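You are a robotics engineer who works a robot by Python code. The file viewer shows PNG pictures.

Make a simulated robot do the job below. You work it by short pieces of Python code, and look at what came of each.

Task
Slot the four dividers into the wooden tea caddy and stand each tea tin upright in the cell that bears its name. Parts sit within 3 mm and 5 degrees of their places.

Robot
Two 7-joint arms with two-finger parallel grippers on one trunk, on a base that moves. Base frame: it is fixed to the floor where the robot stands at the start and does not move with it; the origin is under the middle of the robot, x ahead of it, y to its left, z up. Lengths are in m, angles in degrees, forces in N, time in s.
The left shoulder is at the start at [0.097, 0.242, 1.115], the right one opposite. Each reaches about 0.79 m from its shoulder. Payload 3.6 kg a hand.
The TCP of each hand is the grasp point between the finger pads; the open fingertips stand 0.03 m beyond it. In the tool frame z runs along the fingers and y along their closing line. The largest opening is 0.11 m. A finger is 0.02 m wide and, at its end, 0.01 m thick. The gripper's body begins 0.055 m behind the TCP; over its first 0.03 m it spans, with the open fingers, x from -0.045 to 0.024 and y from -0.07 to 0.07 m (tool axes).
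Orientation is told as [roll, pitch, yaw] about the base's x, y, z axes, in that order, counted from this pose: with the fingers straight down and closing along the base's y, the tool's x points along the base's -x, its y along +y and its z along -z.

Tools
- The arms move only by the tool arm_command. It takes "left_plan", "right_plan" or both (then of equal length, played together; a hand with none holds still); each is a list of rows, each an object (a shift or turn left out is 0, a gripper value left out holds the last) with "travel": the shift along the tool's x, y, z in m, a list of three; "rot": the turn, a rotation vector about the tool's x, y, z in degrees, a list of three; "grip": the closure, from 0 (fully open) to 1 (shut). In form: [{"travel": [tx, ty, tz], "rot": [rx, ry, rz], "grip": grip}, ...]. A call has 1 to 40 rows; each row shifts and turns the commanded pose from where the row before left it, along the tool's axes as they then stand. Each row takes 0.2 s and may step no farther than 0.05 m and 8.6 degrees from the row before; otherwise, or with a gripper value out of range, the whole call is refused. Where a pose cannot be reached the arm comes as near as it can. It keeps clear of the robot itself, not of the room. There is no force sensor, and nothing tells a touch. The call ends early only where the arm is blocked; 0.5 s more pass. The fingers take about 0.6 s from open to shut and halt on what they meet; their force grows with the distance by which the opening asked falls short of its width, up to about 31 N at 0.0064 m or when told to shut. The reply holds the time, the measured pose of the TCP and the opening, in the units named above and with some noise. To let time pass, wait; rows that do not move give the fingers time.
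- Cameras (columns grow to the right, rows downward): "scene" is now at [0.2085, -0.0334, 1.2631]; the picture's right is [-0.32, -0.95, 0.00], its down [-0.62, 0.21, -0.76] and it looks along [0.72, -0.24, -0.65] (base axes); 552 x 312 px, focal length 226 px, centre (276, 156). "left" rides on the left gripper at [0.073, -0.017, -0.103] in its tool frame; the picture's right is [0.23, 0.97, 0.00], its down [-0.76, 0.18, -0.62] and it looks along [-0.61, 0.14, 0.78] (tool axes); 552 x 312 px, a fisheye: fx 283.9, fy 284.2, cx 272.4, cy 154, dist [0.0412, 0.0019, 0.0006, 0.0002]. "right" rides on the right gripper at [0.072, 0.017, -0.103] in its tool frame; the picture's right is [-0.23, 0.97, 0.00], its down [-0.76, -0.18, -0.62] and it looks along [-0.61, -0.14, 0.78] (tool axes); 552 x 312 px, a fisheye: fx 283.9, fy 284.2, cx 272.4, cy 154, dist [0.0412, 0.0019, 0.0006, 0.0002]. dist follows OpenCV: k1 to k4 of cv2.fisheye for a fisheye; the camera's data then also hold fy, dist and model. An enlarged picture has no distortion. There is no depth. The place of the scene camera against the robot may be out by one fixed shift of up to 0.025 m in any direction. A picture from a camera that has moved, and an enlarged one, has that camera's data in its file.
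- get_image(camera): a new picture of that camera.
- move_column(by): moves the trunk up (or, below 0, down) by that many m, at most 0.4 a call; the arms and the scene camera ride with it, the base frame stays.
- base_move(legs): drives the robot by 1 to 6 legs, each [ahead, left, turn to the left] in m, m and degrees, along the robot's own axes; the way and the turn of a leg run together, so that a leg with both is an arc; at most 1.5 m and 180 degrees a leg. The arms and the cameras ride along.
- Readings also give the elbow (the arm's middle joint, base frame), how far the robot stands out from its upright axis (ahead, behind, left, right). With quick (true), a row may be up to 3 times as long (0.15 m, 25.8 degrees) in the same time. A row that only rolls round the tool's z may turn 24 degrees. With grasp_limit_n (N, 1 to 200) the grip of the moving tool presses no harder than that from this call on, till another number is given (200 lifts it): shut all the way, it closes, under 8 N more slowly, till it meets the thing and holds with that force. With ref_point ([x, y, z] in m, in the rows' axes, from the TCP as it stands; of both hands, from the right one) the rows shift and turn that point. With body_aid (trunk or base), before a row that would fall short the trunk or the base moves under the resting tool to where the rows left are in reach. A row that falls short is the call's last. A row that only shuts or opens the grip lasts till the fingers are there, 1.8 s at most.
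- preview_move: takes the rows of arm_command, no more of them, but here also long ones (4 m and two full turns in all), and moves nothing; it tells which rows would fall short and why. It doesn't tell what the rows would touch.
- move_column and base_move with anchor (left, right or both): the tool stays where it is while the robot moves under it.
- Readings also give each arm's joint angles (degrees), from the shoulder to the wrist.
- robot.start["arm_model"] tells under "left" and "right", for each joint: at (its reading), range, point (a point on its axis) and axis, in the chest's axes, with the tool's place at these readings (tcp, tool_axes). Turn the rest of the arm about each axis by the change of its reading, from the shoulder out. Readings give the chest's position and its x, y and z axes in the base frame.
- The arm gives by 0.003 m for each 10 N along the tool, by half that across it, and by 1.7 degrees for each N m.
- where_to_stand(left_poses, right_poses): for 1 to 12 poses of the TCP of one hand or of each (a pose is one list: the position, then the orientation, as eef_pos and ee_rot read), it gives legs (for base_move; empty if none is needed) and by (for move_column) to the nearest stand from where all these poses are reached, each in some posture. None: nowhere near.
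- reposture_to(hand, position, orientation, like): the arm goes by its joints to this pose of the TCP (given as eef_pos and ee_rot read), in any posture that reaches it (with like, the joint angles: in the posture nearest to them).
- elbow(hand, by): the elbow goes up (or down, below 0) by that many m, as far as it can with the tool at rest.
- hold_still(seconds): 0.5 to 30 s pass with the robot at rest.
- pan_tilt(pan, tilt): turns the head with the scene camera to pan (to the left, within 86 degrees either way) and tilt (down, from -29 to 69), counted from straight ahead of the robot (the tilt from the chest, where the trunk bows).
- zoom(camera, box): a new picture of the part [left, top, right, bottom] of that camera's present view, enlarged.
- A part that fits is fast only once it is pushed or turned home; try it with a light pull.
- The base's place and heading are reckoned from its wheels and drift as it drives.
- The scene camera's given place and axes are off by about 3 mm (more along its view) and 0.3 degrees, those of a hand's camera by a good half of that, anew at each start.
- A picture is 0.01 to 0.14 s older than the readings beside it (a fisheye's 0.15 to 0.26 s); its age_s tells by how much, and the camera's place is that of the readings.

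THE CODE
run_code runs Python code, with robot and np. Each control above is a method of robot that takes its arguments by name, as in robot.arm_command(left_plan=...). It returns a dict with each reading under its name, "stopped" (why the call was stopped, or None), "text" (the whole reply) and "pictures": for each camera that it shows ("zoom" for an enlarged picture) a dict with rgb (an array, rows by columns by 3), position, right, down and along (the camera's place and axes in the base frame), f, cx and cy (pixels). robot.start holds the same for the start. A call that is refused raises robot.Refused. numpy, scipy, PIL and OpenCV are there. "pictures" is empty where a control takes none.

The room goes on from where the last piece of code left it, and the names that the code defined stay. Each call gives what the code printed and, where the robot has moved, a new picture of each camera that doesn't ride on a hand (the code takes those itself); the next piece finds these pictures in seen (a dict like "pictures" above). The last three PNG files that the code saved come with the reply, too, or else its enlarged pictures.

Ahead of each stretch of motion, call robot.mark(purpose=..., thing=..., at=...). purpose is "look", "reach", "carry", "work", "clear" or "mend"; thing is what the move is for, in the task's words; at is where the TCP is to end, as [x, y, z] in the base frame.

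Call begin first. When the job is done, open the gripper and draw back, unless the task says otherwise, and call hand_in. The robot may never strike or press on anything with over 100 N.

Request:
begin()

```text
The code runs in /workdir/runs/start0.
time: 0.0
left_eef_pos: [0.3366, 0.0884, 1.1095]
left_ee_rot: [0.0, 0.0, 0.1]
left_gripper_width: 0.11
left_joint angles: [146.2, 30.8, -96.4, 122.7, 162.3, -102.1, 119.6]
left_elbow: [0.3047, 0.3753, 1.3084]
right_eef_pos: [0.3284, -0.2473, 1.1795]
right_ee_rot: [0.1, 0.0, 0.0]
right_gripper_width: 0.11
right_joint angles: [139.8, 57.6, -77.6, 121.6, -108.8, 150.3, -166.4]
right_elbow: [0.2424, -0.491, 1.2387]
trunk travel left (down, up): [-0.232, 0.531]
robot x, y, heading: [0.0005, 0.0022, 0.1]
stands out: [0.395, 0.27, 0.438, 0.557]
chest position: [0.0782, 0.0005, 1.1194]
chest axes: [[0.9765, 0.0, -0.2157], [0.0, 1.0, 0.0001], [0.2157, -0.0001, 0.9765]]
head pan, tilt: [-18.7, 40.6]
at 0 s; pictures: scene
```

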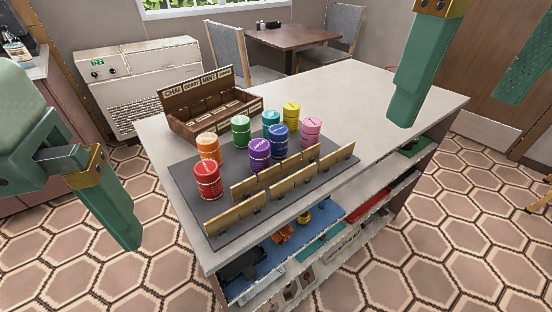

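```python
import numpy as np, cv2, pprint
from PIL import Image
print({k:(v if k not in('pictures',) else None) for k,v in robot.start.items() if k!='text'})
def save(p,name,scale=1):
    im=Image.fromarray(p['rgb'])
    if scale!=1: im=im.resize((int(im.width*scale),int(im.height*scale)),Image.LANCZOS)
    im.save(name)
def meta(p): return {k:v for k,v in p.items() if k!='rgb'}
z1=robot.zoom(camera='scene',box=[150,55,290,155])['pictures']['zoom']
z2=robot.zoom(camera='scene',box=[180,90,340,210])['pictures']['zoom']
z3=robot.zoom(camera='scene',box=[190,125,370,255])['pictures']['zoom']
for i,z in enumerate([z1,z2,z3]):
    print(z['rgb'].shape,meta(z)); save(z,f'z{i}.png')
```

```text
{'stopped': None, 'time': 0.0, 'left_eef_pos': [0.3366, 0.0884, 1.1095], 'left_ee_rot': [0.0, 0.0, 0.1], 'left_gripper_width': 0.11, 'left_joint angles': [146.2, 30.8, -96.4, 122.7, 162.3, -102.1, 119.6], 'left_elbow': [0.3047, 0.3753, 1.3084], 'right_eef_pos': [0.3284, -0.2473, 1.1795], 'right_ee_rot': [0.1, 0.0, 0.0], 'right_gripper_width': 0.11, 'right_joint angles': [139.8, 57.6, -77.6, 121.6, -108.8, 150.3, -166.4], 'right_elbow': [0.2424, -0.491, 1.2387], 'trunk travel left (down, up)': [-0.232, 0.531], 'robot x, y, heading': [0.0005, 0.0022, 0.1], 'stands out': [0.395, 0.27, 0.438, 0.557], 'chest position': [0.0782, 0.0005, 1.1194], 'chest axes': [[0.9765, 0.0, -0.2157], [0.0, 1.0, 0.0001], [0.2157, -0.0001, 0.9765]], 'head pan, tilt': [-18.7, 40.6], 'pictures': None, 'arm_model': {'left': {'at': [146.24, 30.81, -96.39, 122.75, 162.3, -102.13, 119.6], 'range': [[-66.0, 170.0], [-23.0, 147.0], [-147.0, 147.0], [2.0, 144.0], [-164.0, 164.0], [-164.0, 164.0], [-172.0, 172.0]], 'point': [[0.0194, 0.1738, 0.0002], [0.0194, 0.2418, 0.0002], [0.064, 0.2897, 0.067], [0.1792, 0.3767, 0.2335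], [0.2021, 0.2841, 0.2492], [0.2133, 0.0893, 0.2331], [0.2252, 0.0893, 0.1793]], 'axis': [[0.0, -1.0, 0.0001], [-0.8316, 0.0001, 0.5554], [-0.477, -0.5122, -0.7142], [0.7948, 0.0955, -0.5993], [-0.0575, 0.9949, 0.0823], [-0.8435, 0.427, 0.326], [-0.2157, -0.0001, 0.9765]], 'slides': [False, False, False, False, False, False, False], 'tcp': [0.2543, 0.0893, 0.0475], 'tool_axes': [[-0.9765, -0.0009, -0.2157], [-0.0009, 1.0, -0.0001], [0.2157, 0.0001, -0.9765]]}, 'right': {'at': [139.78, 57.62, -77.65, 121.55, -108.83, 150.34, -166.35], 'range': [[-66.0, 170.0], [-23.0, 147.0], [-147.0, 147.0], [2.0, 144.0], [-164.0, 164.0], [-164.0, 164.0], [-172.0, 172.0]], 'point': [[0.0194, -0.1736, 0.0002], [0.0194, -0.2416, 0.0002], [0.0517, -0.3207, 0.0385], [0.1379, -0.4899, 0.1502], [0.1645, -0.4211, 0.2127], [0.1906, -0.2472, 0.299], [0.2025, -0.2472, 0.2453]], 'axis': [[0.0, -1.0, 0.0001], [0.7639, -0.0001, -0.6453], [0.3455, -0.8445, 0.4091], [-0.8628, -0.1145, 0.4924], [0.1336, 0.8877, 0.4406], [-0.0916, 0.8415, -0.5324], [0.2156, 0.0, -0.9765]], 'slides': [False, False, False, False, False, False, False], 'tcp': [0.2316, -0.2472, 0.1135], 'tool_axes': [[-0.9765, 0.0001, -0.2156], [0.0001, 1.0, 0.0], [0.2156, 0.0, -0.9765]]}}}
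(312, 552, 3) {'position': array([ 0.2085, -0.0334,  1.2631]), 'right': array([-3.213e-01, -9.470e-01,  1.000e-04]), 'down': array([-0.6167,  0.2092, -0.7589]), 'along': array([ 0.7187, -0.2439, -0.6512]), 'f': 704.6, 'cx': 450.7, 'cy': 315.1, 'age_s': 0.118}
(312, 552, 3) {'position': array([ 0.2085, -0.0334,  1.2631]), 'right': array([-3.213e-01, -9.470e-01,  1.000e-04]), 'down': array([-0.6167,  0.2092, -0.7589]), 'along': array([ 0.7187, -0.2439, -0.6512]), 'f': 587.1, 'cx': 317.6, 'cy': 171.6, 'age_s': 0.118}
(312, 552, 3) {'position': array([ 0.2085, -0.0334,  1.2631]), 'right': array([-3.213e-01, -9.470e-01,  1.000e-04]), 'down': array([-0.6167,  0.2092, -0.7589]), 'along': array([ 0.7187, -0.2439, -0.6512]), 'f': 542.0, 'cx': 266.4, 'cy': 74.4, 'age_s': 0.118}
at 0 s; pictures: z0.png, z1.png, z2.png
```

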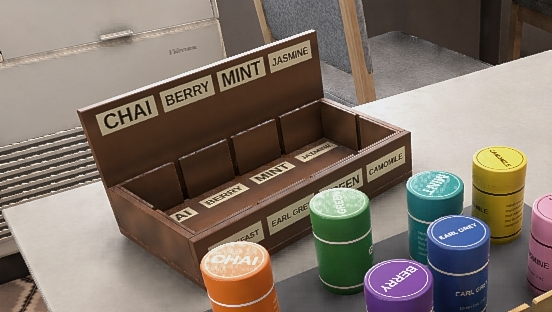

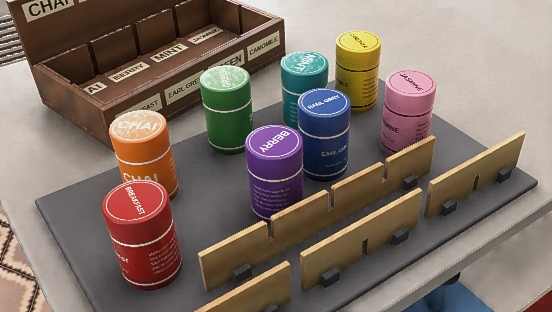

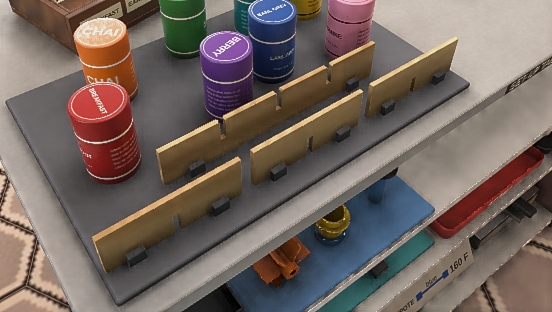

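```python
def Z(cam,box):
    return robot.zoom(camera=cam,box=list(box))['pictures']['zoom']
a=Z('scene',[155,85,247,137]); b=Z('scene',[200,65,292,117]); c=Z('scene',[165,105,257,157])
for i,z in enumerate([a,b,c]):
    print(meta(z)); save(z,f'z{i}.png',2)
```

```text
{'position': array([ 0.2085, -0.0334,  1.2631]), 'right': array([-3.213e-01, -9.470e-01,  1.000e-04]), 'down': array([-0.6167,  0.2092, -0.7589]), 'along': array([ 0.7187, -0.2439, -0.6512]), 'f': 1354.9, 'cx': 726.0, 'cy': 426.0, 'age_s': 0.118}
{'position': array([ 0.2085, -0.0334,  1.2631]), 'right': array([-3.213e-01, -9.470e-01,  1.000e-04]), 'down': array([-0.6167,  0.2092, -0.7589]), 'along': array([ 0.7187, -0.2439, -0.6512]), 'f': 1354.9, 'cx': 456.0, 'cy': 546.0, 'age_s': 0.118}
{'position': array([ 0.2085, -0.0334,  1.2631]), 'right': array([-3.213e-01, -9.470e-01,  1.000e-04]), 'down': array([-0.6167,  0.2092, -0.7589]), 'along': array([ 0.7187, -0.2439, -0.6512]), 'f': 1354.9, 'cx': 666.0, 'cy': 306.0, 'age_s': 0.118}
at 0 s; pictures: z0.png, z1.png, z2.png
```

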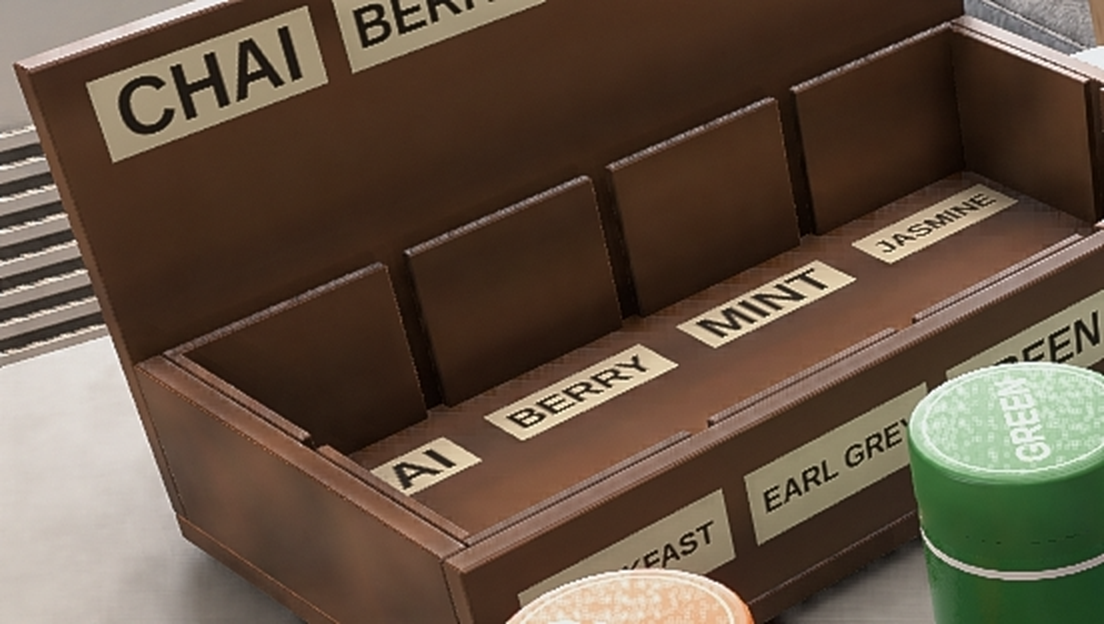

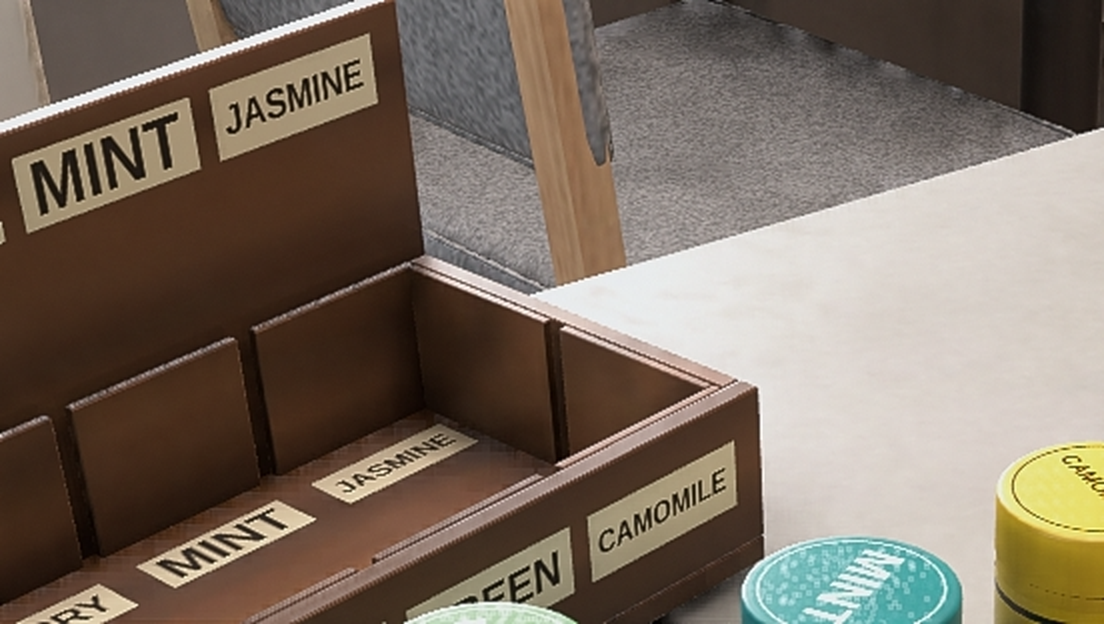

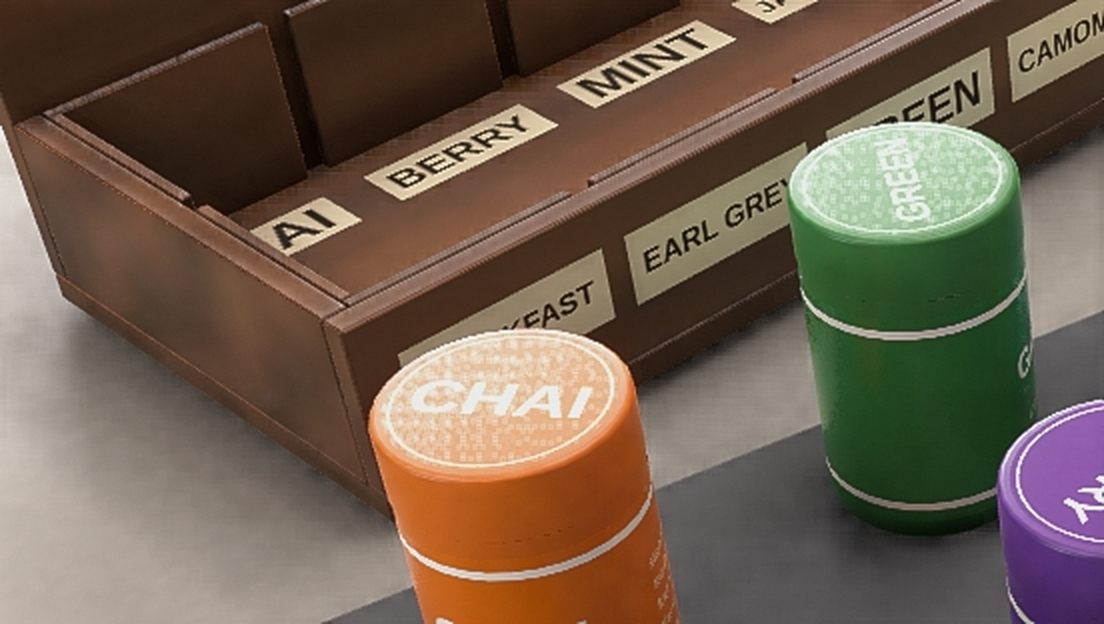

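```python
l=robot.get_image(camera='left')['pictures']['left']; r=robot.get_image(camera='right')['pictures']['right']
print(meta(l));print(meta(r))
save(l,'l.png',2);save(r,'r.png',2)
s=robot.get_image(camera='scene')['pictures']['scene']; save(s,'s.png',2); print(meta(s))
```

```text
{'position': array([0.265 , 0.0747, 1.2115]), 'right': array([-2.272e-01,  9.738e-01, -2.000e-04]), 'down': array([0.7622, 0.1779, 0.6224]), 'along': array([ 0.6062,  0.1411, -0.7827]), 'f': 283.9, 'cx': 272.4, 'cy': 154.0, 'fy': 284.2, 'dist': array([0.0412, 0.0019, 0.0006, 0.0002]), 'model': 'fisheye', 'age_s': 0.186}
{'position': array([ 0.2578, -0.2311,  1.2823]), 'right': array([ 0.2265,  0.974 , -0.0012]), 'down': array([ 0.7616, -0.1763,  0.6237]), 'along': array([ 0.6072, -0.1422, -0.7817]), 'f': 283.9, 'cx': 272.4, 'cy': 154.0, 'fy': 284.2, 'dist': array([0.0412, 0.0019, 0.0006, 0.0002]), 'model': 'fisheye', 'age_s': 0.195}
{'position': array([ 0.2085, -0.0334,  1.2631]), 'right': array([-3.213e-01, -9.470e-01,  1.000e-04]), 'down': array([-0.6167,  0.2092, -0.7589]), 'along': array([ 0.7187, -0.2439, -0.6512]), 'f': 225.8, 'cx': 276.0, 'cy': 156.0, 'age_s': 0.118}
at 0 s; pictures: l.png, r.png, s.png
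```

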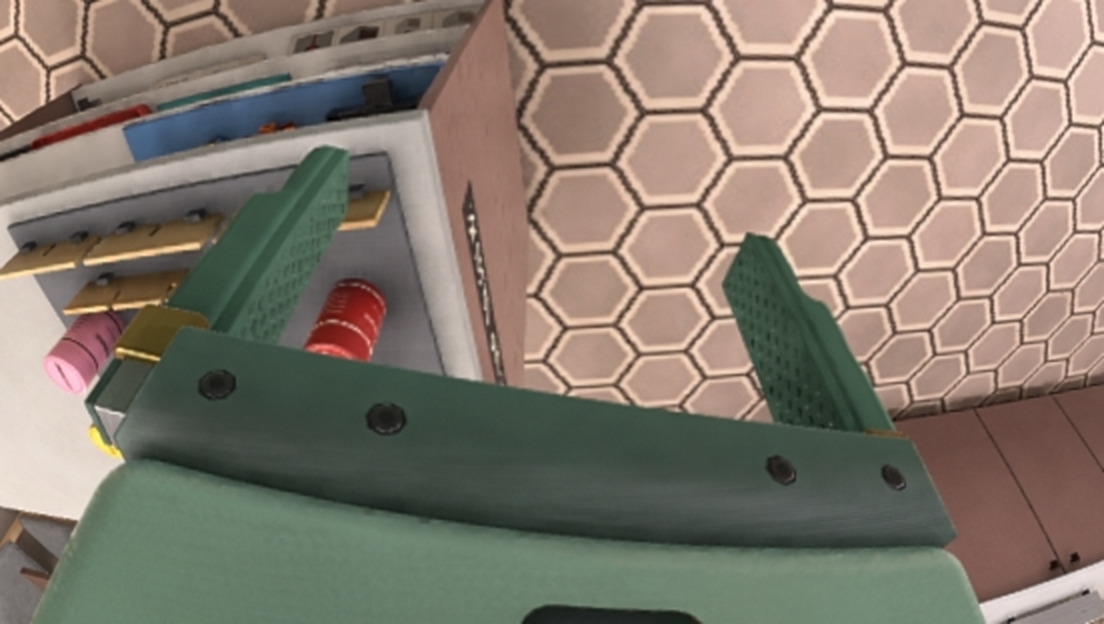

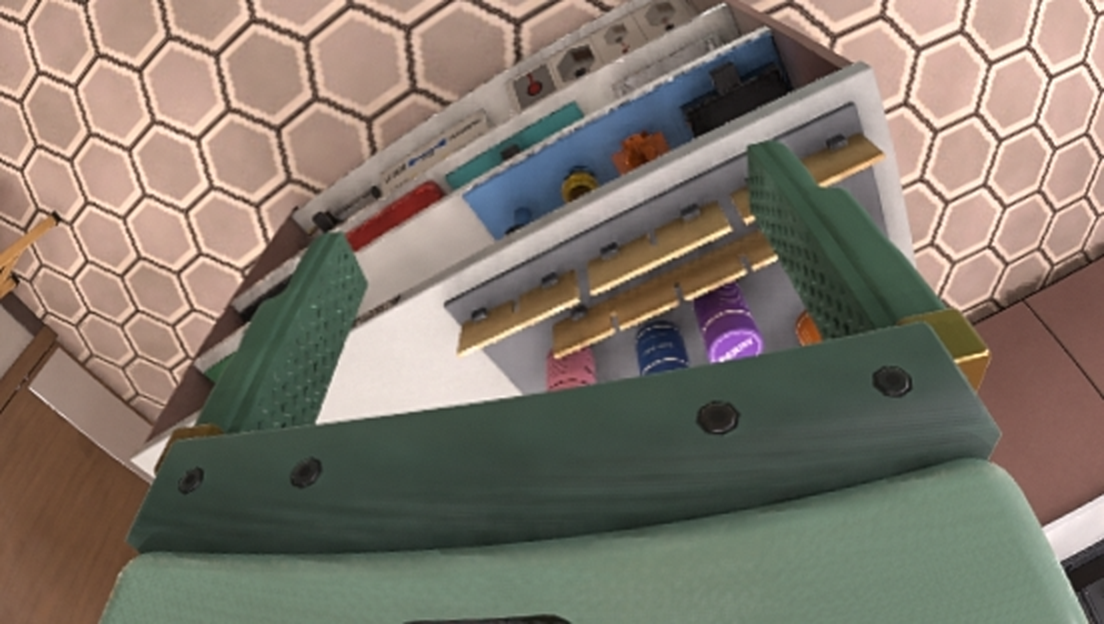

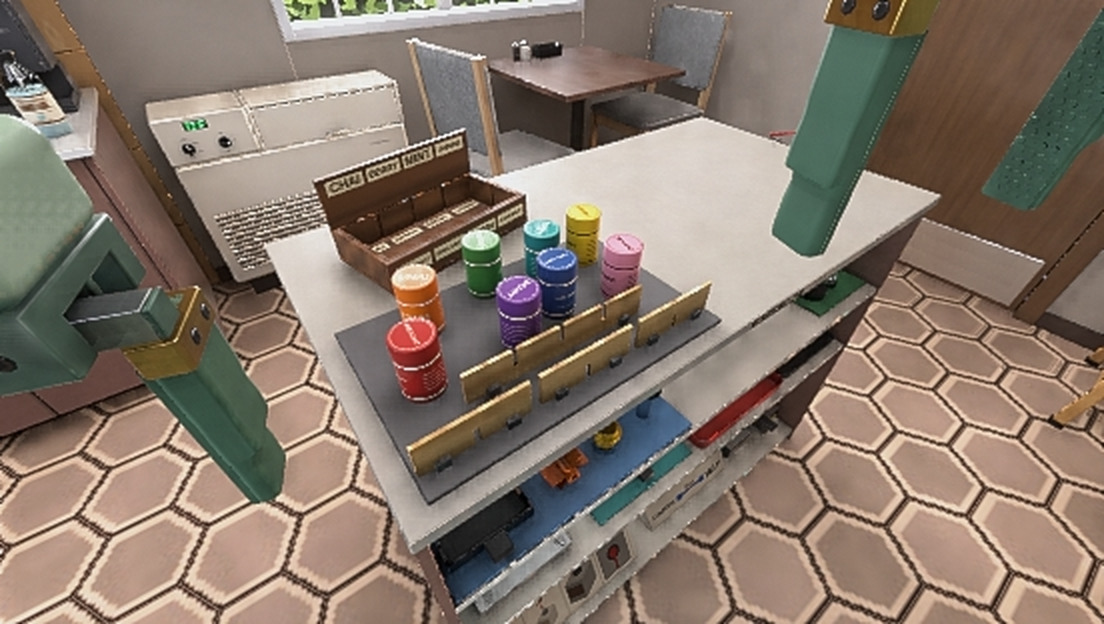

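```python
def ray(p,u,v):
    x=(u-p['cx'])/p['f']; y=(v-p['cy'])/p.get('fy',p['f'])
    if p.get('model')=='fisheye':
        td=np.hypot(x,y); k=p['dist']; t=td
        for _ in range(20):
            t-= (t*(1+k[0]*t**2+k[1]*t**4+k[2]*t**6+k[3]*t**8)-td)/(1+3*k[0]*t**2+5*k[1]*t**4)
        s=np.tan(t)/td if td>1e-9 else 1
        x*=s;y*=s
    d=np.array(p['right'])*x+np.array(p['down'])*y+np.array(p['along'])
    return np.array(p['position'],float), d/np.linalg.norm(d)
def proj(p,X):
    X=np.asarray(X,float)-p['position']
    x=X@p['right'];y=X@p['down'];z=X@p['along']
    if p.get('model')=='fisheye':
        r=np.hypot(x,y);t=np.arctan2(r,z);k=p['dist']
        td=t*(1+k[0]*t**2+k[1]*t**4+k[2]*t**6+k[3]*t**8)
        return np.stack([p['cx']+p['f']*td*x/r,p['cy']+p['fy']*td*y/r],-1)
    return np.stack([p['cx']+p['f']*x/z,p['cy']+p.get('fy',p['f'])*y/z],-1)
def onz(p,u,v,z):
    o,d=ray(p,u,v); return o+d*(z-o[2])/d[2]
def tri(rays):
    A=np.zeros((3,3));b=np.zeros(3)
    for o,d in rays:
        M=np.eye(3)-np.outer(d,d);A+=M;b+=M@o
    X=np.linalg.solve(A,b)
    return X,[np.linalg.norm(np.cross(X-o,d)) for o,d in rays]
L0a=Z('left',[0,80,130,200]); L0b=Z('left',[130,45,250,190]); R0a=Z('right',[210,100,340,200]); R0b=Z('right',[330,20,470,150])
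for n,z in dict(L0a=L0a,L0b=L0b,R0a=R0a,R0b=R0b).items(): print(n,meta(z))
save(L0a,'a.png',2);save(R0a,'b.png',2);save(R0b,'c.png',2)
```

```text
L0a {'position': array([0.265 , 0.0747, 1.2115]), 'right': array([-2.272e-01,  9.738e-01, -2.000e-04]), 'down': array([0.7622, 0.1779, 0.6224]), 'along': array([ 0.6062,  0.1411, -0.7827]), 'f': 669.0, 'cx': 914.3, 'cy': 324.0, 'age_s': 0.186}
L0b {'position': array([0.265 , 0.0747, 1.2115]), 'right': array([-2.272e-01,  9.738e-01, -2.000e-04]), 'down': array([0.7622, 0.1779, 0.6224]), 'along': array([ 0.6062,  0.1411, -0.7827]), 'f': 964.5, 'cx': 588.4, 'cy': 419.1, 'age_s': 0.186}
R0a {'position': array([ 0.2578, -0.2311,  1.2823]), 'right': array([ 0.2265,  0.974 , -0.0012]), 'down': array([ 0.7616, -0.1763,  0.6237]), 'along': array([ 0.6072, -0.1422, -0.7817]), 'f': 1174.4, 'cx': 264.2, 'cy': 293.1, 'age_s': 0.195}
R0b {'position': array([ 0.2578, -0.2311,  1.2823]), 'right': array([ 0.2265,  0.974 , -0.0012]), 'down': array([ 0.7616, -0.1763,  0.6237]), 'along': array([ 0.6072, -0.1422, -0.7817]), 'f': 815.5, 'cx': -167.8, 'cy': 525.4, 'age_s': 0.195}
at 0 s; pictures: a.png, b.png, c.png
```

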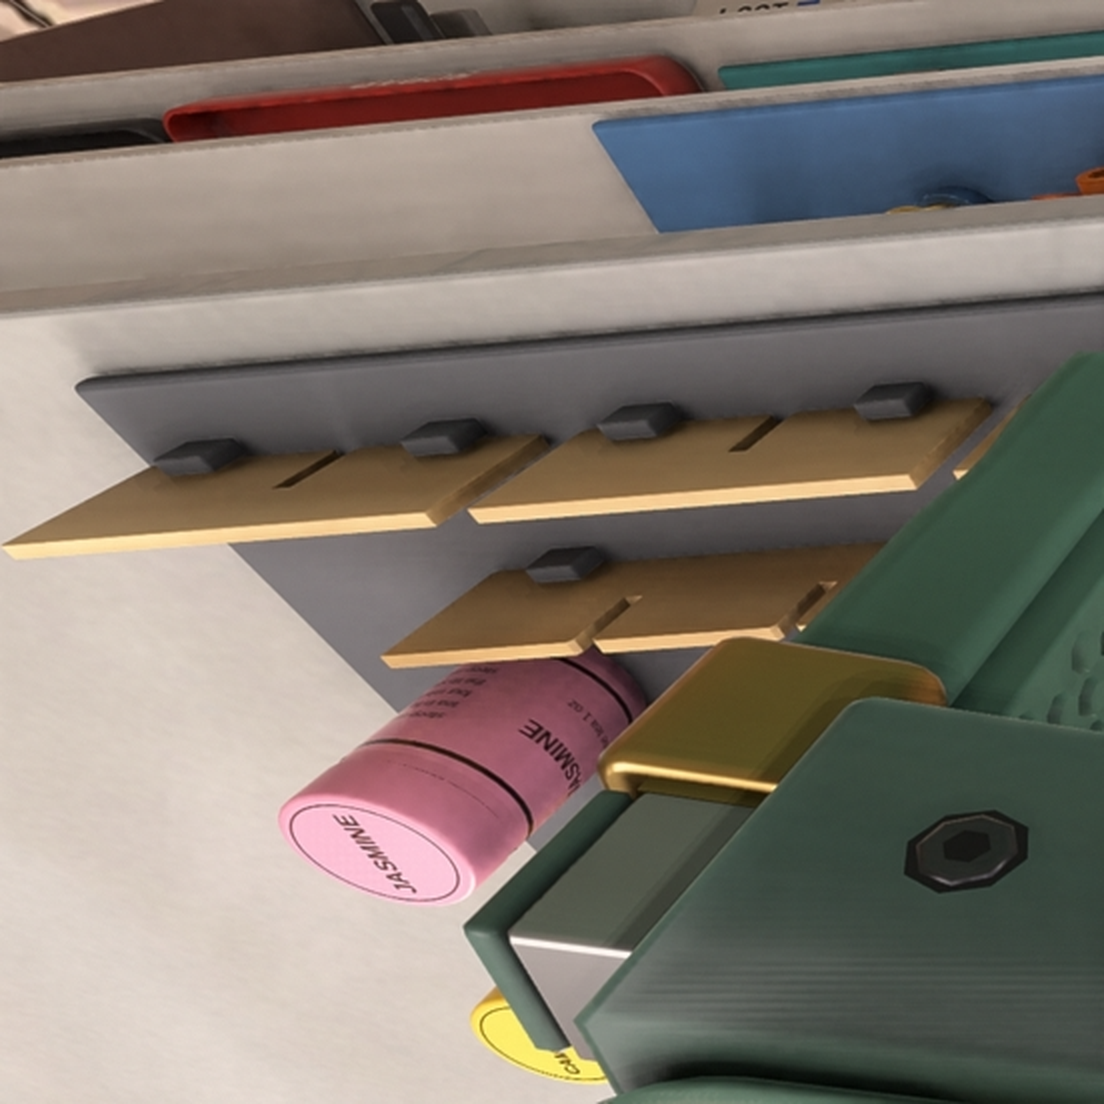

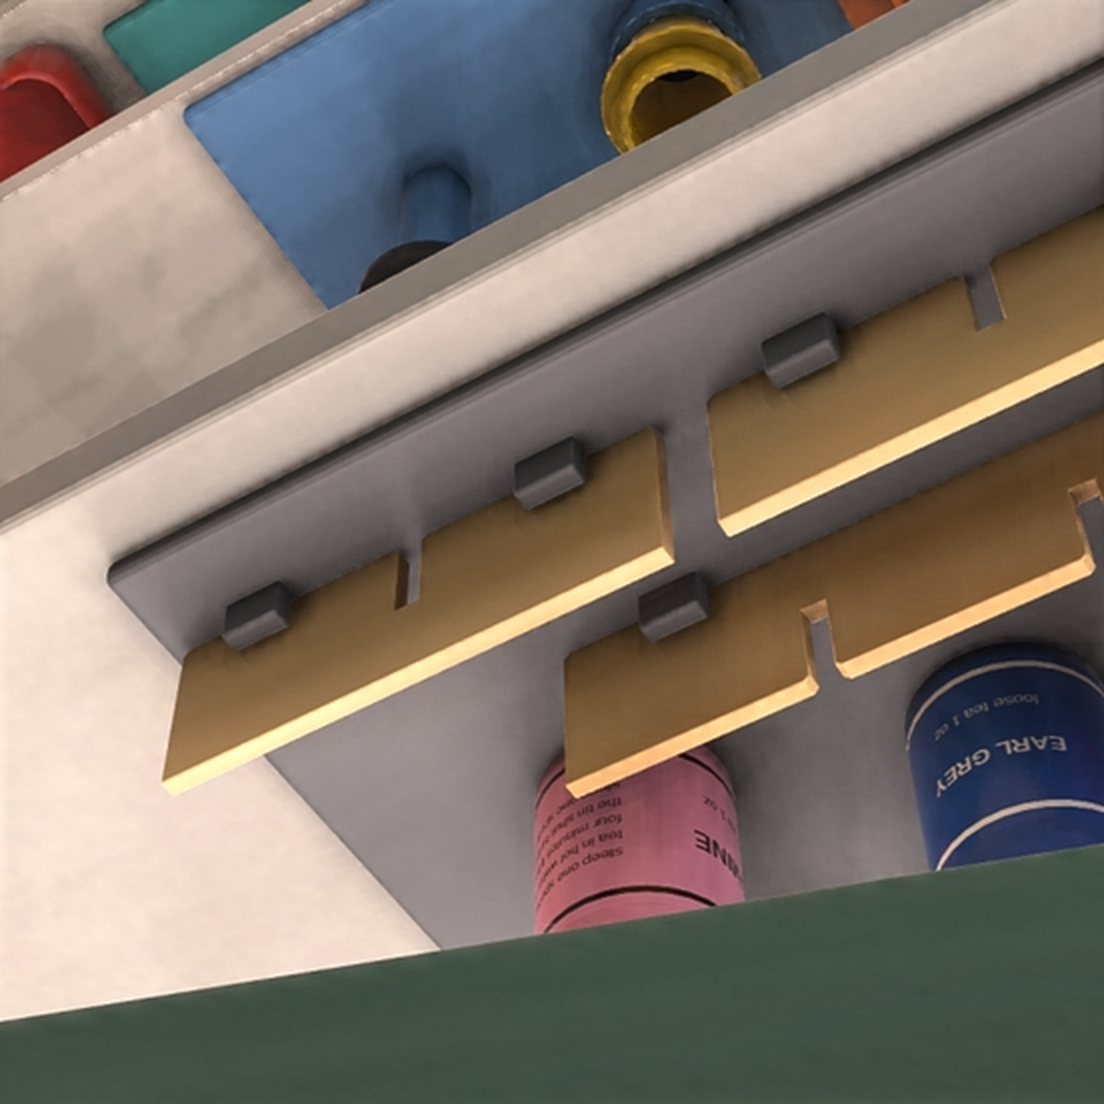

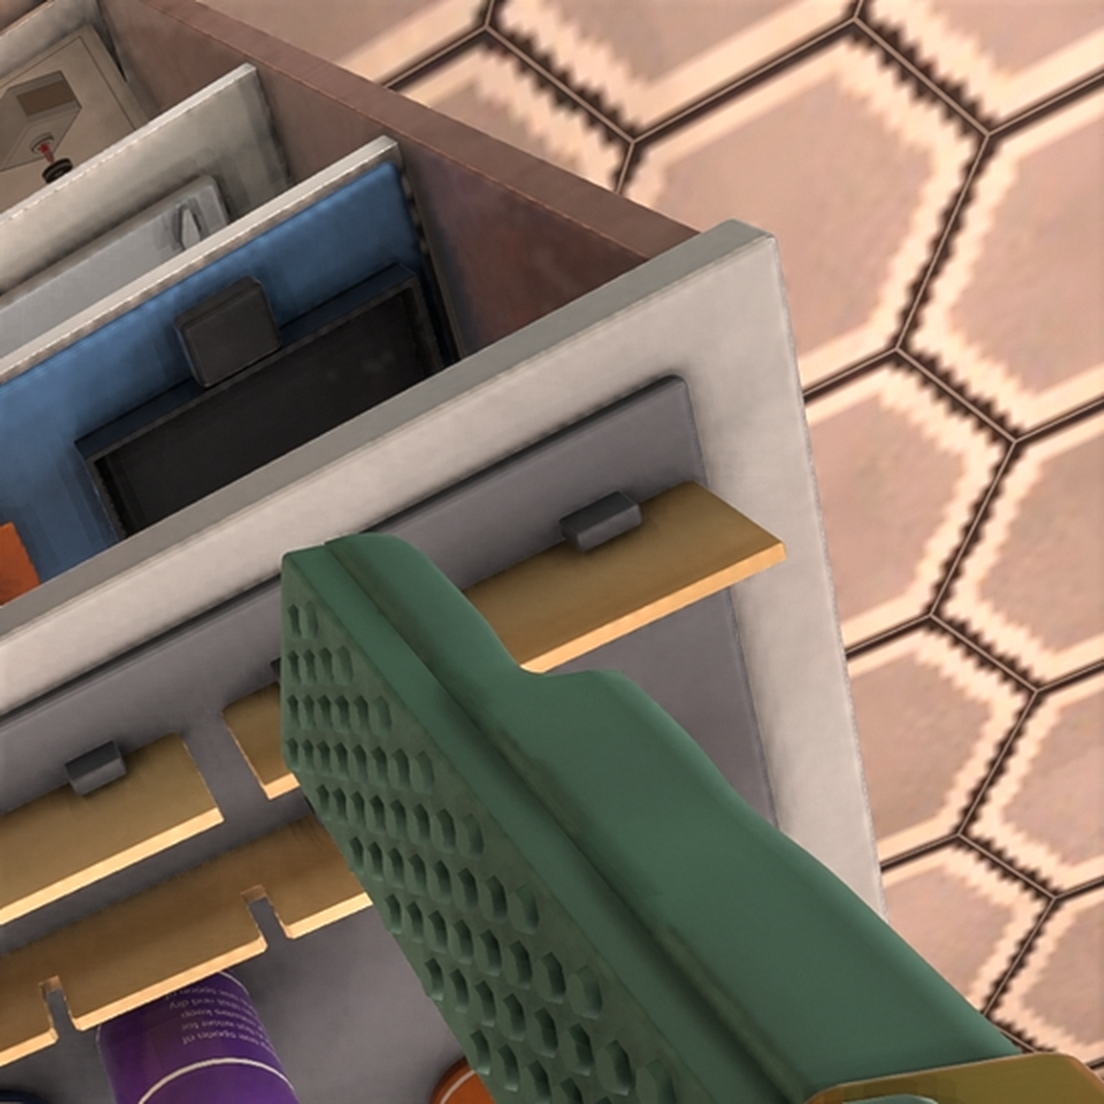

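```python
S0a=Z('scene',[280,130,372,182]); S0b=Z('scene',[225,155,317,207]); S0c=Z('scene',[190,186,300,248])
save(S0a,'a.png',2);save(S0b,'b.png',2);save(S0c,'c.png',2)
for z in (S0a,S0b,S0c): print(z['f'],z['cx'],z['cy'],z['rgb'].shape)
```

```text
1354.9 -24.0 156.0 (312, 552, 3)
1354.9 306.0 6.0 (312, 552, 3)
1133.2 431.6 -150.1 (312, 552, 3)
at 0 s; pictures: a.png, b.png, c.png
```

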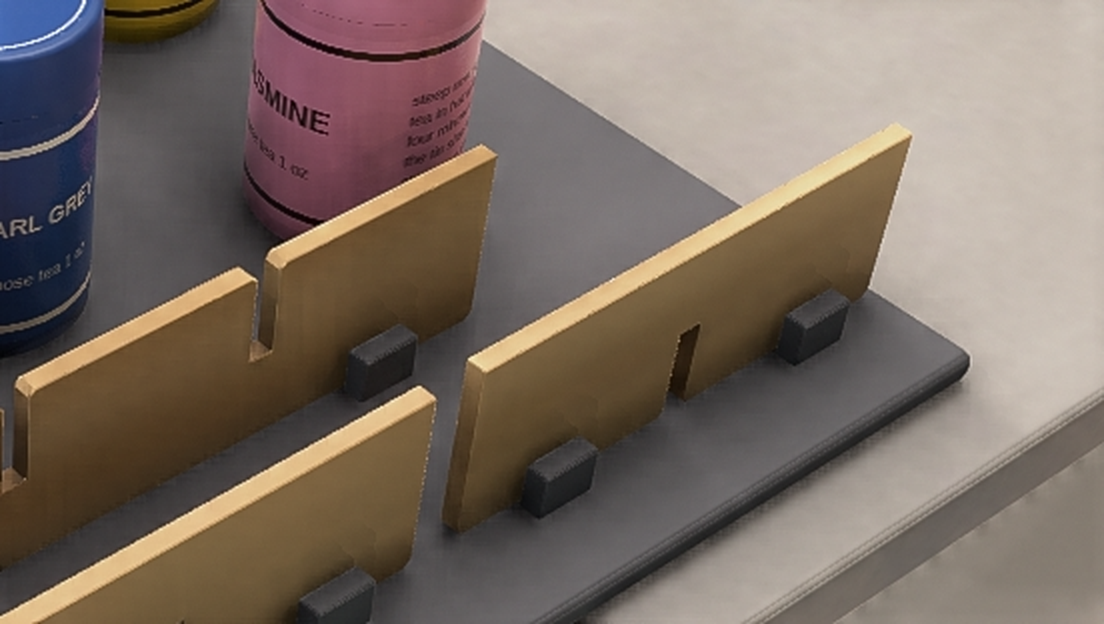

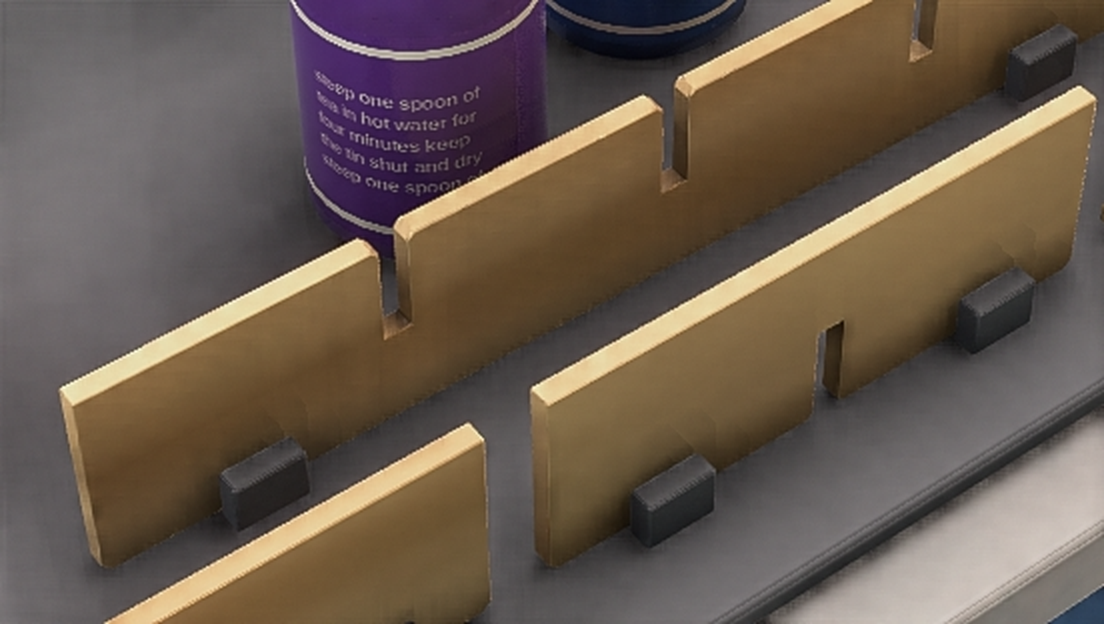

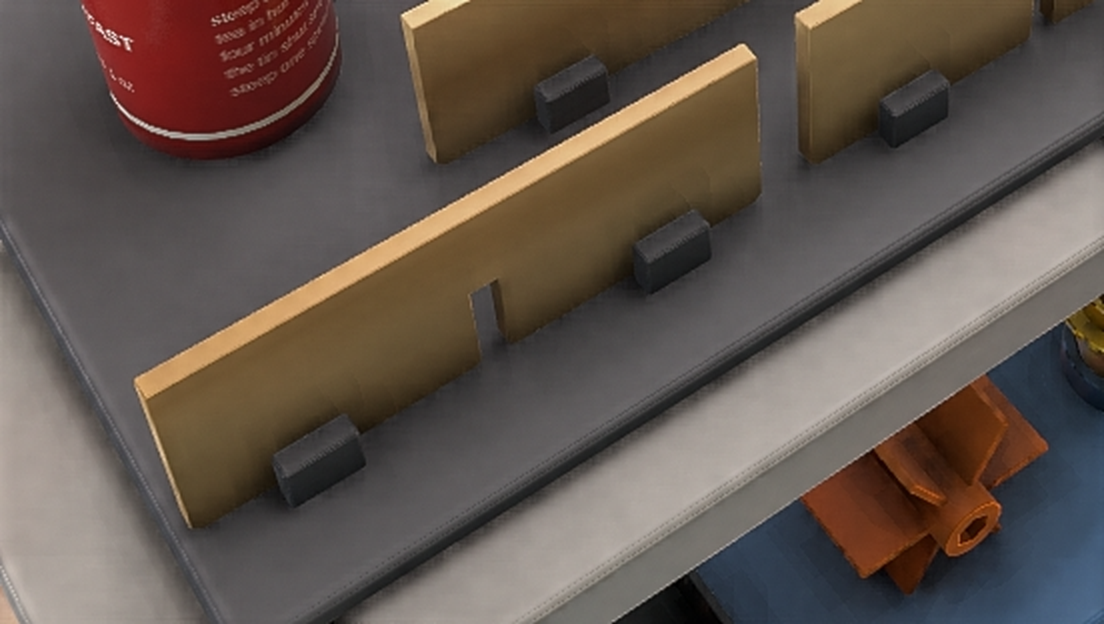

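```python
save(L0b,'a.png',2)
```

```text
at 0 s; pictures: a.png
```

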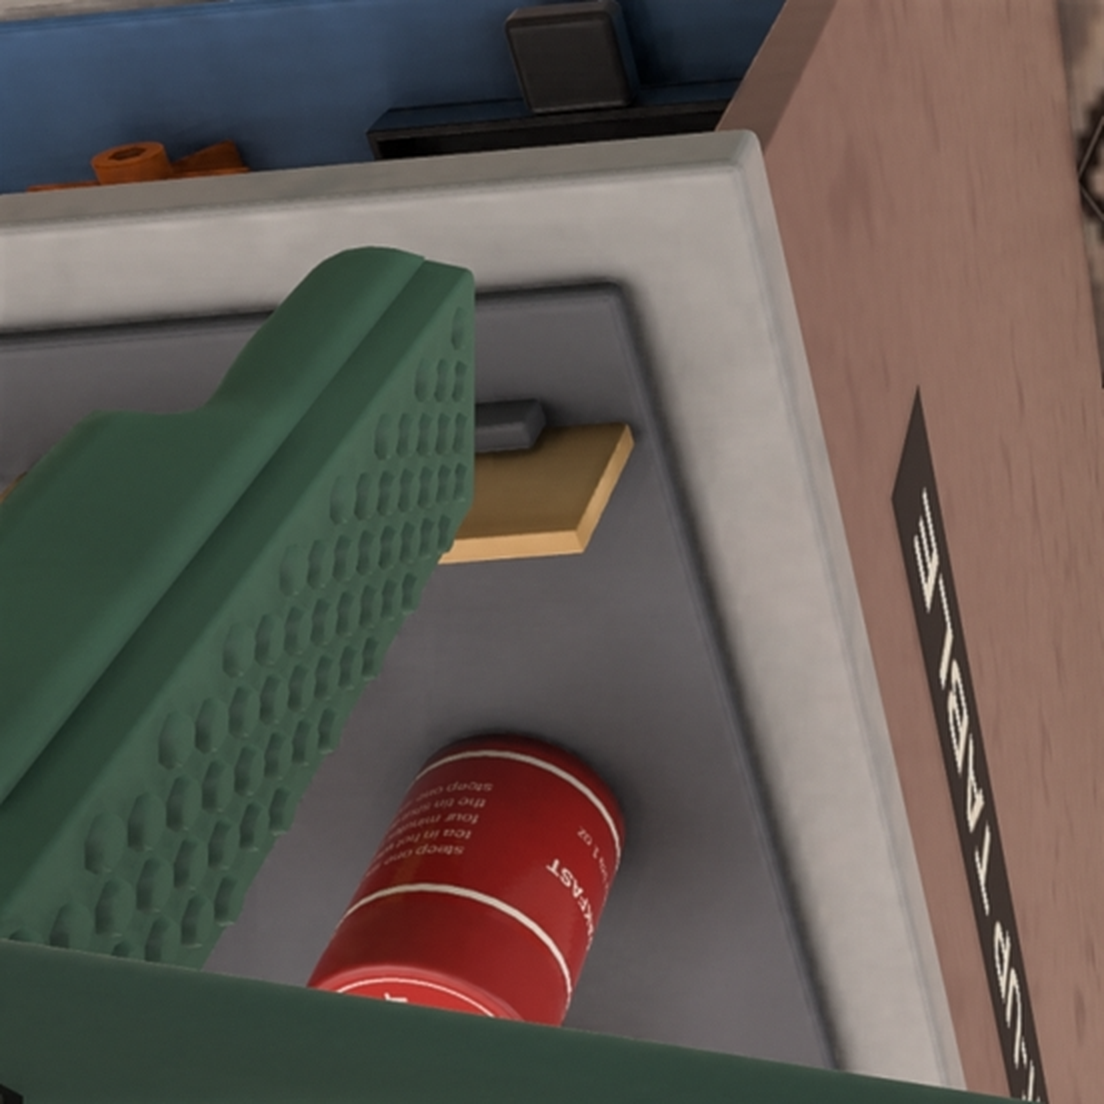

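```python
obs={'Cr':[(L0a,10,552),(R0a,168.5,788.5),(S0a,903.5,129.5)],
'Cl':[(L0a,434,519.5),(R0a,669,554),(S0a,475,365)],
'Br':[(L0a,473.5,516),(R0a,724.5,527.5),(S0a,427.5,393)],
'Bl':[(L0a,914.5,482.5),(R0b,220,815),(S0b,539.5,396)],
'Al':[(L0b,580.5,541.5),(R0b,783,551),(S0c,140.5,390)],
'Lr':[(L0a,387.5,662.5),(R0a,572.5,791),(S0a,489,150.5)]}
np.set_printoptions(precision=4,suppress=True,linewidth=160)
A=np.zeros((3,3));bb=np.zeros(3);P={}
for k,o in obs.items():
    X,e=tri([ray(p,u/2,v/2) for p,u,v in o[:2]]);P[k]=X
    oo,d=ray(o[2][0],o[2][1]/2,o[2][2]/2)
    M=np.eye(3)-np.outer(d,d);A+=M;bb+=M@(X-oo)
    print(k,X,np.round(e,4),M@(X-oo))
sh=np.linalg.solve(A,bb);print('shift',sh)
for k,o in obs.items():
    oo,d=ray(o[2][0],o[2][1]/2,o[2][2]/2)
    print(k,(np.eye(3)-np.outer(d,d))@(P[k]-oo-sh))
```

```text
Cr [ 0.6062 -0.3988  0.8841] [0.0005 0.0005] [-0.0044  0.0014 -0.0062]
Cl [ 0.5651 -0.2722  0.8837] [0.0004 0.0004] [-0.0058 -0.0012 -0.0049]
Br [ 0.5599 -0.2593  0.885 ] [0.0003 0.0003] [-0.0057 -0.0019 -0.0044]
Bl [ 0.5192 -0.1331  0.8846] [0.0004 0.0004] [-0.0058 -0.0063 -0.0033]
Al [0.4731 0.0051 0.8853] [0.0004 0.0004] [-0.0035 -0.013  -0.0043]
Lr [ 0.6277 -0.3072  0.8847] [0.0005 0.0005] [-0.0059 -0.001  -0.006 ]
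shift [ 0.008  -0.0104 -0.0189]
Cr [ 0.0006 -0.      0.0006]
Cl [-0.0001  0.0002 -0.0002]
Br [ 0.0001 -0.0001  0.0001]
Bl [-0.0003  0.0002 -0.0003]
Al [-0.0006 -0.0005 -0.0005]
Lr [0.0004 0.0002 0.0003]
at 0 s; pictures: none, as the robot has not moved
```

```python
SH=sh.copy()
def fix(p):
    q=dict(p); q['position']=np.array(p['position'])+SH; return q
def height_at(p,u,v,xy):
    o,d=ray(p,u,v); t=np.dot(np.array(xy)-o[:2],d[:2])/np.dot(d[:2],d[:2]); return o+d*t
s0a,s0b,s0c=fix(S0a),fix(S0b),fix(S0c)
for p,t,b_ in [(s0a,(483,371),(457,531)),(s0b,(548,404),(552,568)),(s0b,(74,406),(105,567)),(s0c,(146,399),(194,528))]:
    T=onz(p,t[0]/2,t[1]/2,0.8845); print(T,height_at(p,b_[0]/2,b_[1]/2,T[:2]))
print('Ar',onz(s0b,477/2,431.5/2,.8845),'Ll',onz(s0b,67.5/2,398/2,.8845))
# thickness
print(np.linalg.norm(onz(s0b,548/2,404/2,.8845)-onz(s0b,531/2,388/2,.8845)))
# slots in long
for uv in [(378,257),(408,243),(662,111),(688,97)]: print(onz(s0b,uv[0]/2,uv[1]/2,.8825))
T=onz(s0b,408/2,243/2,.8825); print(height_at(s0b,411/2,325/2,T[:2]))
# mat corner & table corner from hand cams
print('mat',tri([ray(L0b,617/2,291/2),ray(R0b,683/2,383/2)]))
print('table',tri([ray(L0b,745/2,172/2),ray(R0b,772/2,242/2)]))
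print('matR',tri([ray(L0a,77/2,389/2),ray(R0a,110/2,579/2)]))
ca,cb,cc=fix(a),fix(b),fix(c)
```

```text
[ 0.5625 -0.2727  0.8845] [ 0.5624 -0.273   0.8395]
[ 0.5176 -0.1342  0.8845] [ 0.5176 -0.1343  0.8388]
[ 0.5437 -0.0559  0.8845] [ 0.5437 -0.0558  0.8397]
[0.4725 0.005  0.8845] [0.4725 0.005  0.8401]
Ar [ 0.5156 -0.1207  0.8845] Ll [ 0.5459 -0.0551  0.8845]
0.004785795114299588
[ 0.5636 -0.1158  0.8825]
[ 0.5653 -0.122   0.8825]
[ 0.5842 -0.179   0.8825]
[ 0.5864 -0.1852  0.8825]
[ 0.5654 -0.1215  0.8602]
mat (array([ 0.4442, -0.0003,  0.8368]), [np.float64(0.0010115615343209662), np.float64(0.0010115615343209232)])
table (array([0.417 , 0.0215, 0.8276]), [np.float64(0.0004206202098758473), np.float64(0.00042062020987575173)])
matR (array([ 0.579 , -0.4104,  0.8365]), [np.float64(1.0855362743997654e-05), np.float64(1.0855362743732482e-05)])
at 0 s; pictures: none, as the robot has not moved
```

```python
def T(X,th=np.radians(18)):
    X=np.asarray(X); return np.array([X[0]*np.cos(th)+X[1]*np.sin(th),-X[0]*np.sin(th)+X[1]*np.cos(th),X[2]])
for zt in (0.885,0.89):
  print('z',zt)
  for n,p,uv in [('p1r',ca,(386,267)),('p2l',ca,(408,255)),('p2r',ca,(590,179)),('p3l',ca,(611,169)),('p3r',ca,(775,101)),('p4l',ca,(794,91)),('p4r',ca,(951,29)),('p1l',ca,(183,358)),('FLout',ca,(461,573)),('FRout',cb,(757,390)),('lslot',ca,(316,444)),('rslot',cb,(555,325)),('f1',ca,(699,426)),('f2',ca,(904,323))]:
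    X=onz(p,uv[0]/2,uv[1]/2,zt);print(n,X,T(X))
X=onz(ca,386/2,267/2,.887);print('floor',height_at(ca,427/2,410/2,X[:2]))
X=onz(cb,757/2,390/2,.887);print('bottom',height_at(cb,764/2,560/2,X[:2]))
X=onz(cb,424/2,255/2,.887);print('lid',X,height_at(cb,392/2,2/2,X[:2]))
X=onz(ca,134/2,368/2,.887);print('lid',X,height_at(ca,15/2,66/2,X[:2]),height_at(ca,183/2,537/2,X[:2]))
T1=Z('scene',[185,125,265,205]);T2=Z('scene',[225,98,330,176])
save(T1,'a.png',3);save(T2,'b.png',3)
```

```text
z 0.885
p1r [0.9374 0.0177 0.885 ] [ 0.897  -0.2729  0.885 ]
p2l [0.9425 0.0117 0.885 ] [ 0.9    -0.2801  0.885 ]
p2r [ 0.9726 -0.0396  0.885 ] [ 0.9127 -0.3382  0.885 ]
p3l [ 0.977 -0.046  0.885] [ 0.915  -0.3456  0.885 ]
p3r [ 1.0066 -0.097   0.885 ] [ 0.9274 -0.4033  0.885 ]
p4l [ 1.0117 -0.1034  0.885 ] [ 0.9302 -0.411   0.885 ]
p4r [ 1.0407 -0.1568  0.885 ] [ 0.9413 -0.4707  0.885 ]
p1l [0.9039 0.0692 0.885 ] [ 0.8811 -0.2135  0.885 ]
FLout [0.7804 0.0069 0.885 ] [ 0.7443 -0.2346  0.885 ]
FRout [ 0.9251 -0.2366  0.885 ] [ 0.8067 -0.5109  0.885 ]
lslot [0.8495 0.0375 0.885 ] [ 0.8195 -0.2268  0.885 ]
rslot [ 0.9865 -0.1906  0.885 ] [ 0.8793 -0.4861  0.885 ]
f1 [ 0.8276 -0.053   0.885 ] [ 0.7707 -0.3062  0.885 ]
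f2 [ 0.862  -0.1104  0.885 ] [ 0.7857 -0.3714  0.885 ]
z 0.89
p1r [0.9274 0.0168 0.89  ] [ 0.8872 -0.2706  0.89  ]
p2l [0.9324 0.0109 0.89  ] [ 0.8901 -0.2777  0.89  ]
p2r [ 0.962  -0.0397  0.89  ] [ 0.9027 -0.3351  0.89  ]
p3l [ 0.9664 -0.0459  0.89  ] [ 0.9049 -0.3423  0.89  ]
p3r [ 0.9956 -0.0963  0.89  ] [ 0.9172 -0.3992  0.89  ]
p4l [ 1.0006 -0.1026  0.89  ] [ 0.92   -0.4068  0.89  ]
p4r [ 1.0292 -0.1552  0.89  ] [ 0.9309 -0.4657  0.89  ]
p1l [0.8944 0.0677 0.89  ] [ 0.8715 -0.212   0.89  ]
FLout [0.7725 0.0062 0.89  ] [ 0.7366 -0.2329  0.89  ]
FRout [ 0.9152 -0.2339  0.89  ] [ 0.7982 -0.5053  0.89  ]
lslot [0.8406 0.0364 0.89  ] [ 0.8107 -0.2252  0.89  ]
rslot [ 0.9758 -0.1886  0.89  ] [ 0.8698 -0.4809  0.89  ]
f1 [ 0.8191 -0.0529  0.89  ] [ 0.7626 -0.3034  0.89  ]
f2 [ 0.853  -0.1095  0.89  ] [ 0.7774 -0.3677  0.89  ]
floor [0.9334 0.0173 0.8423]
bottom [ 0.9211 -0.2355  0.8314]
lid [ 1.0452 -0.1621  0.887 ] [ 1.0453 -0.1617  0.9654]
lid [0.8988 0.0804 0.887 ] [0.8985 0.0824 0.9689] [0.8983 0.0832 0.8362]
at 0 s; pictures: a.png, b.png
```

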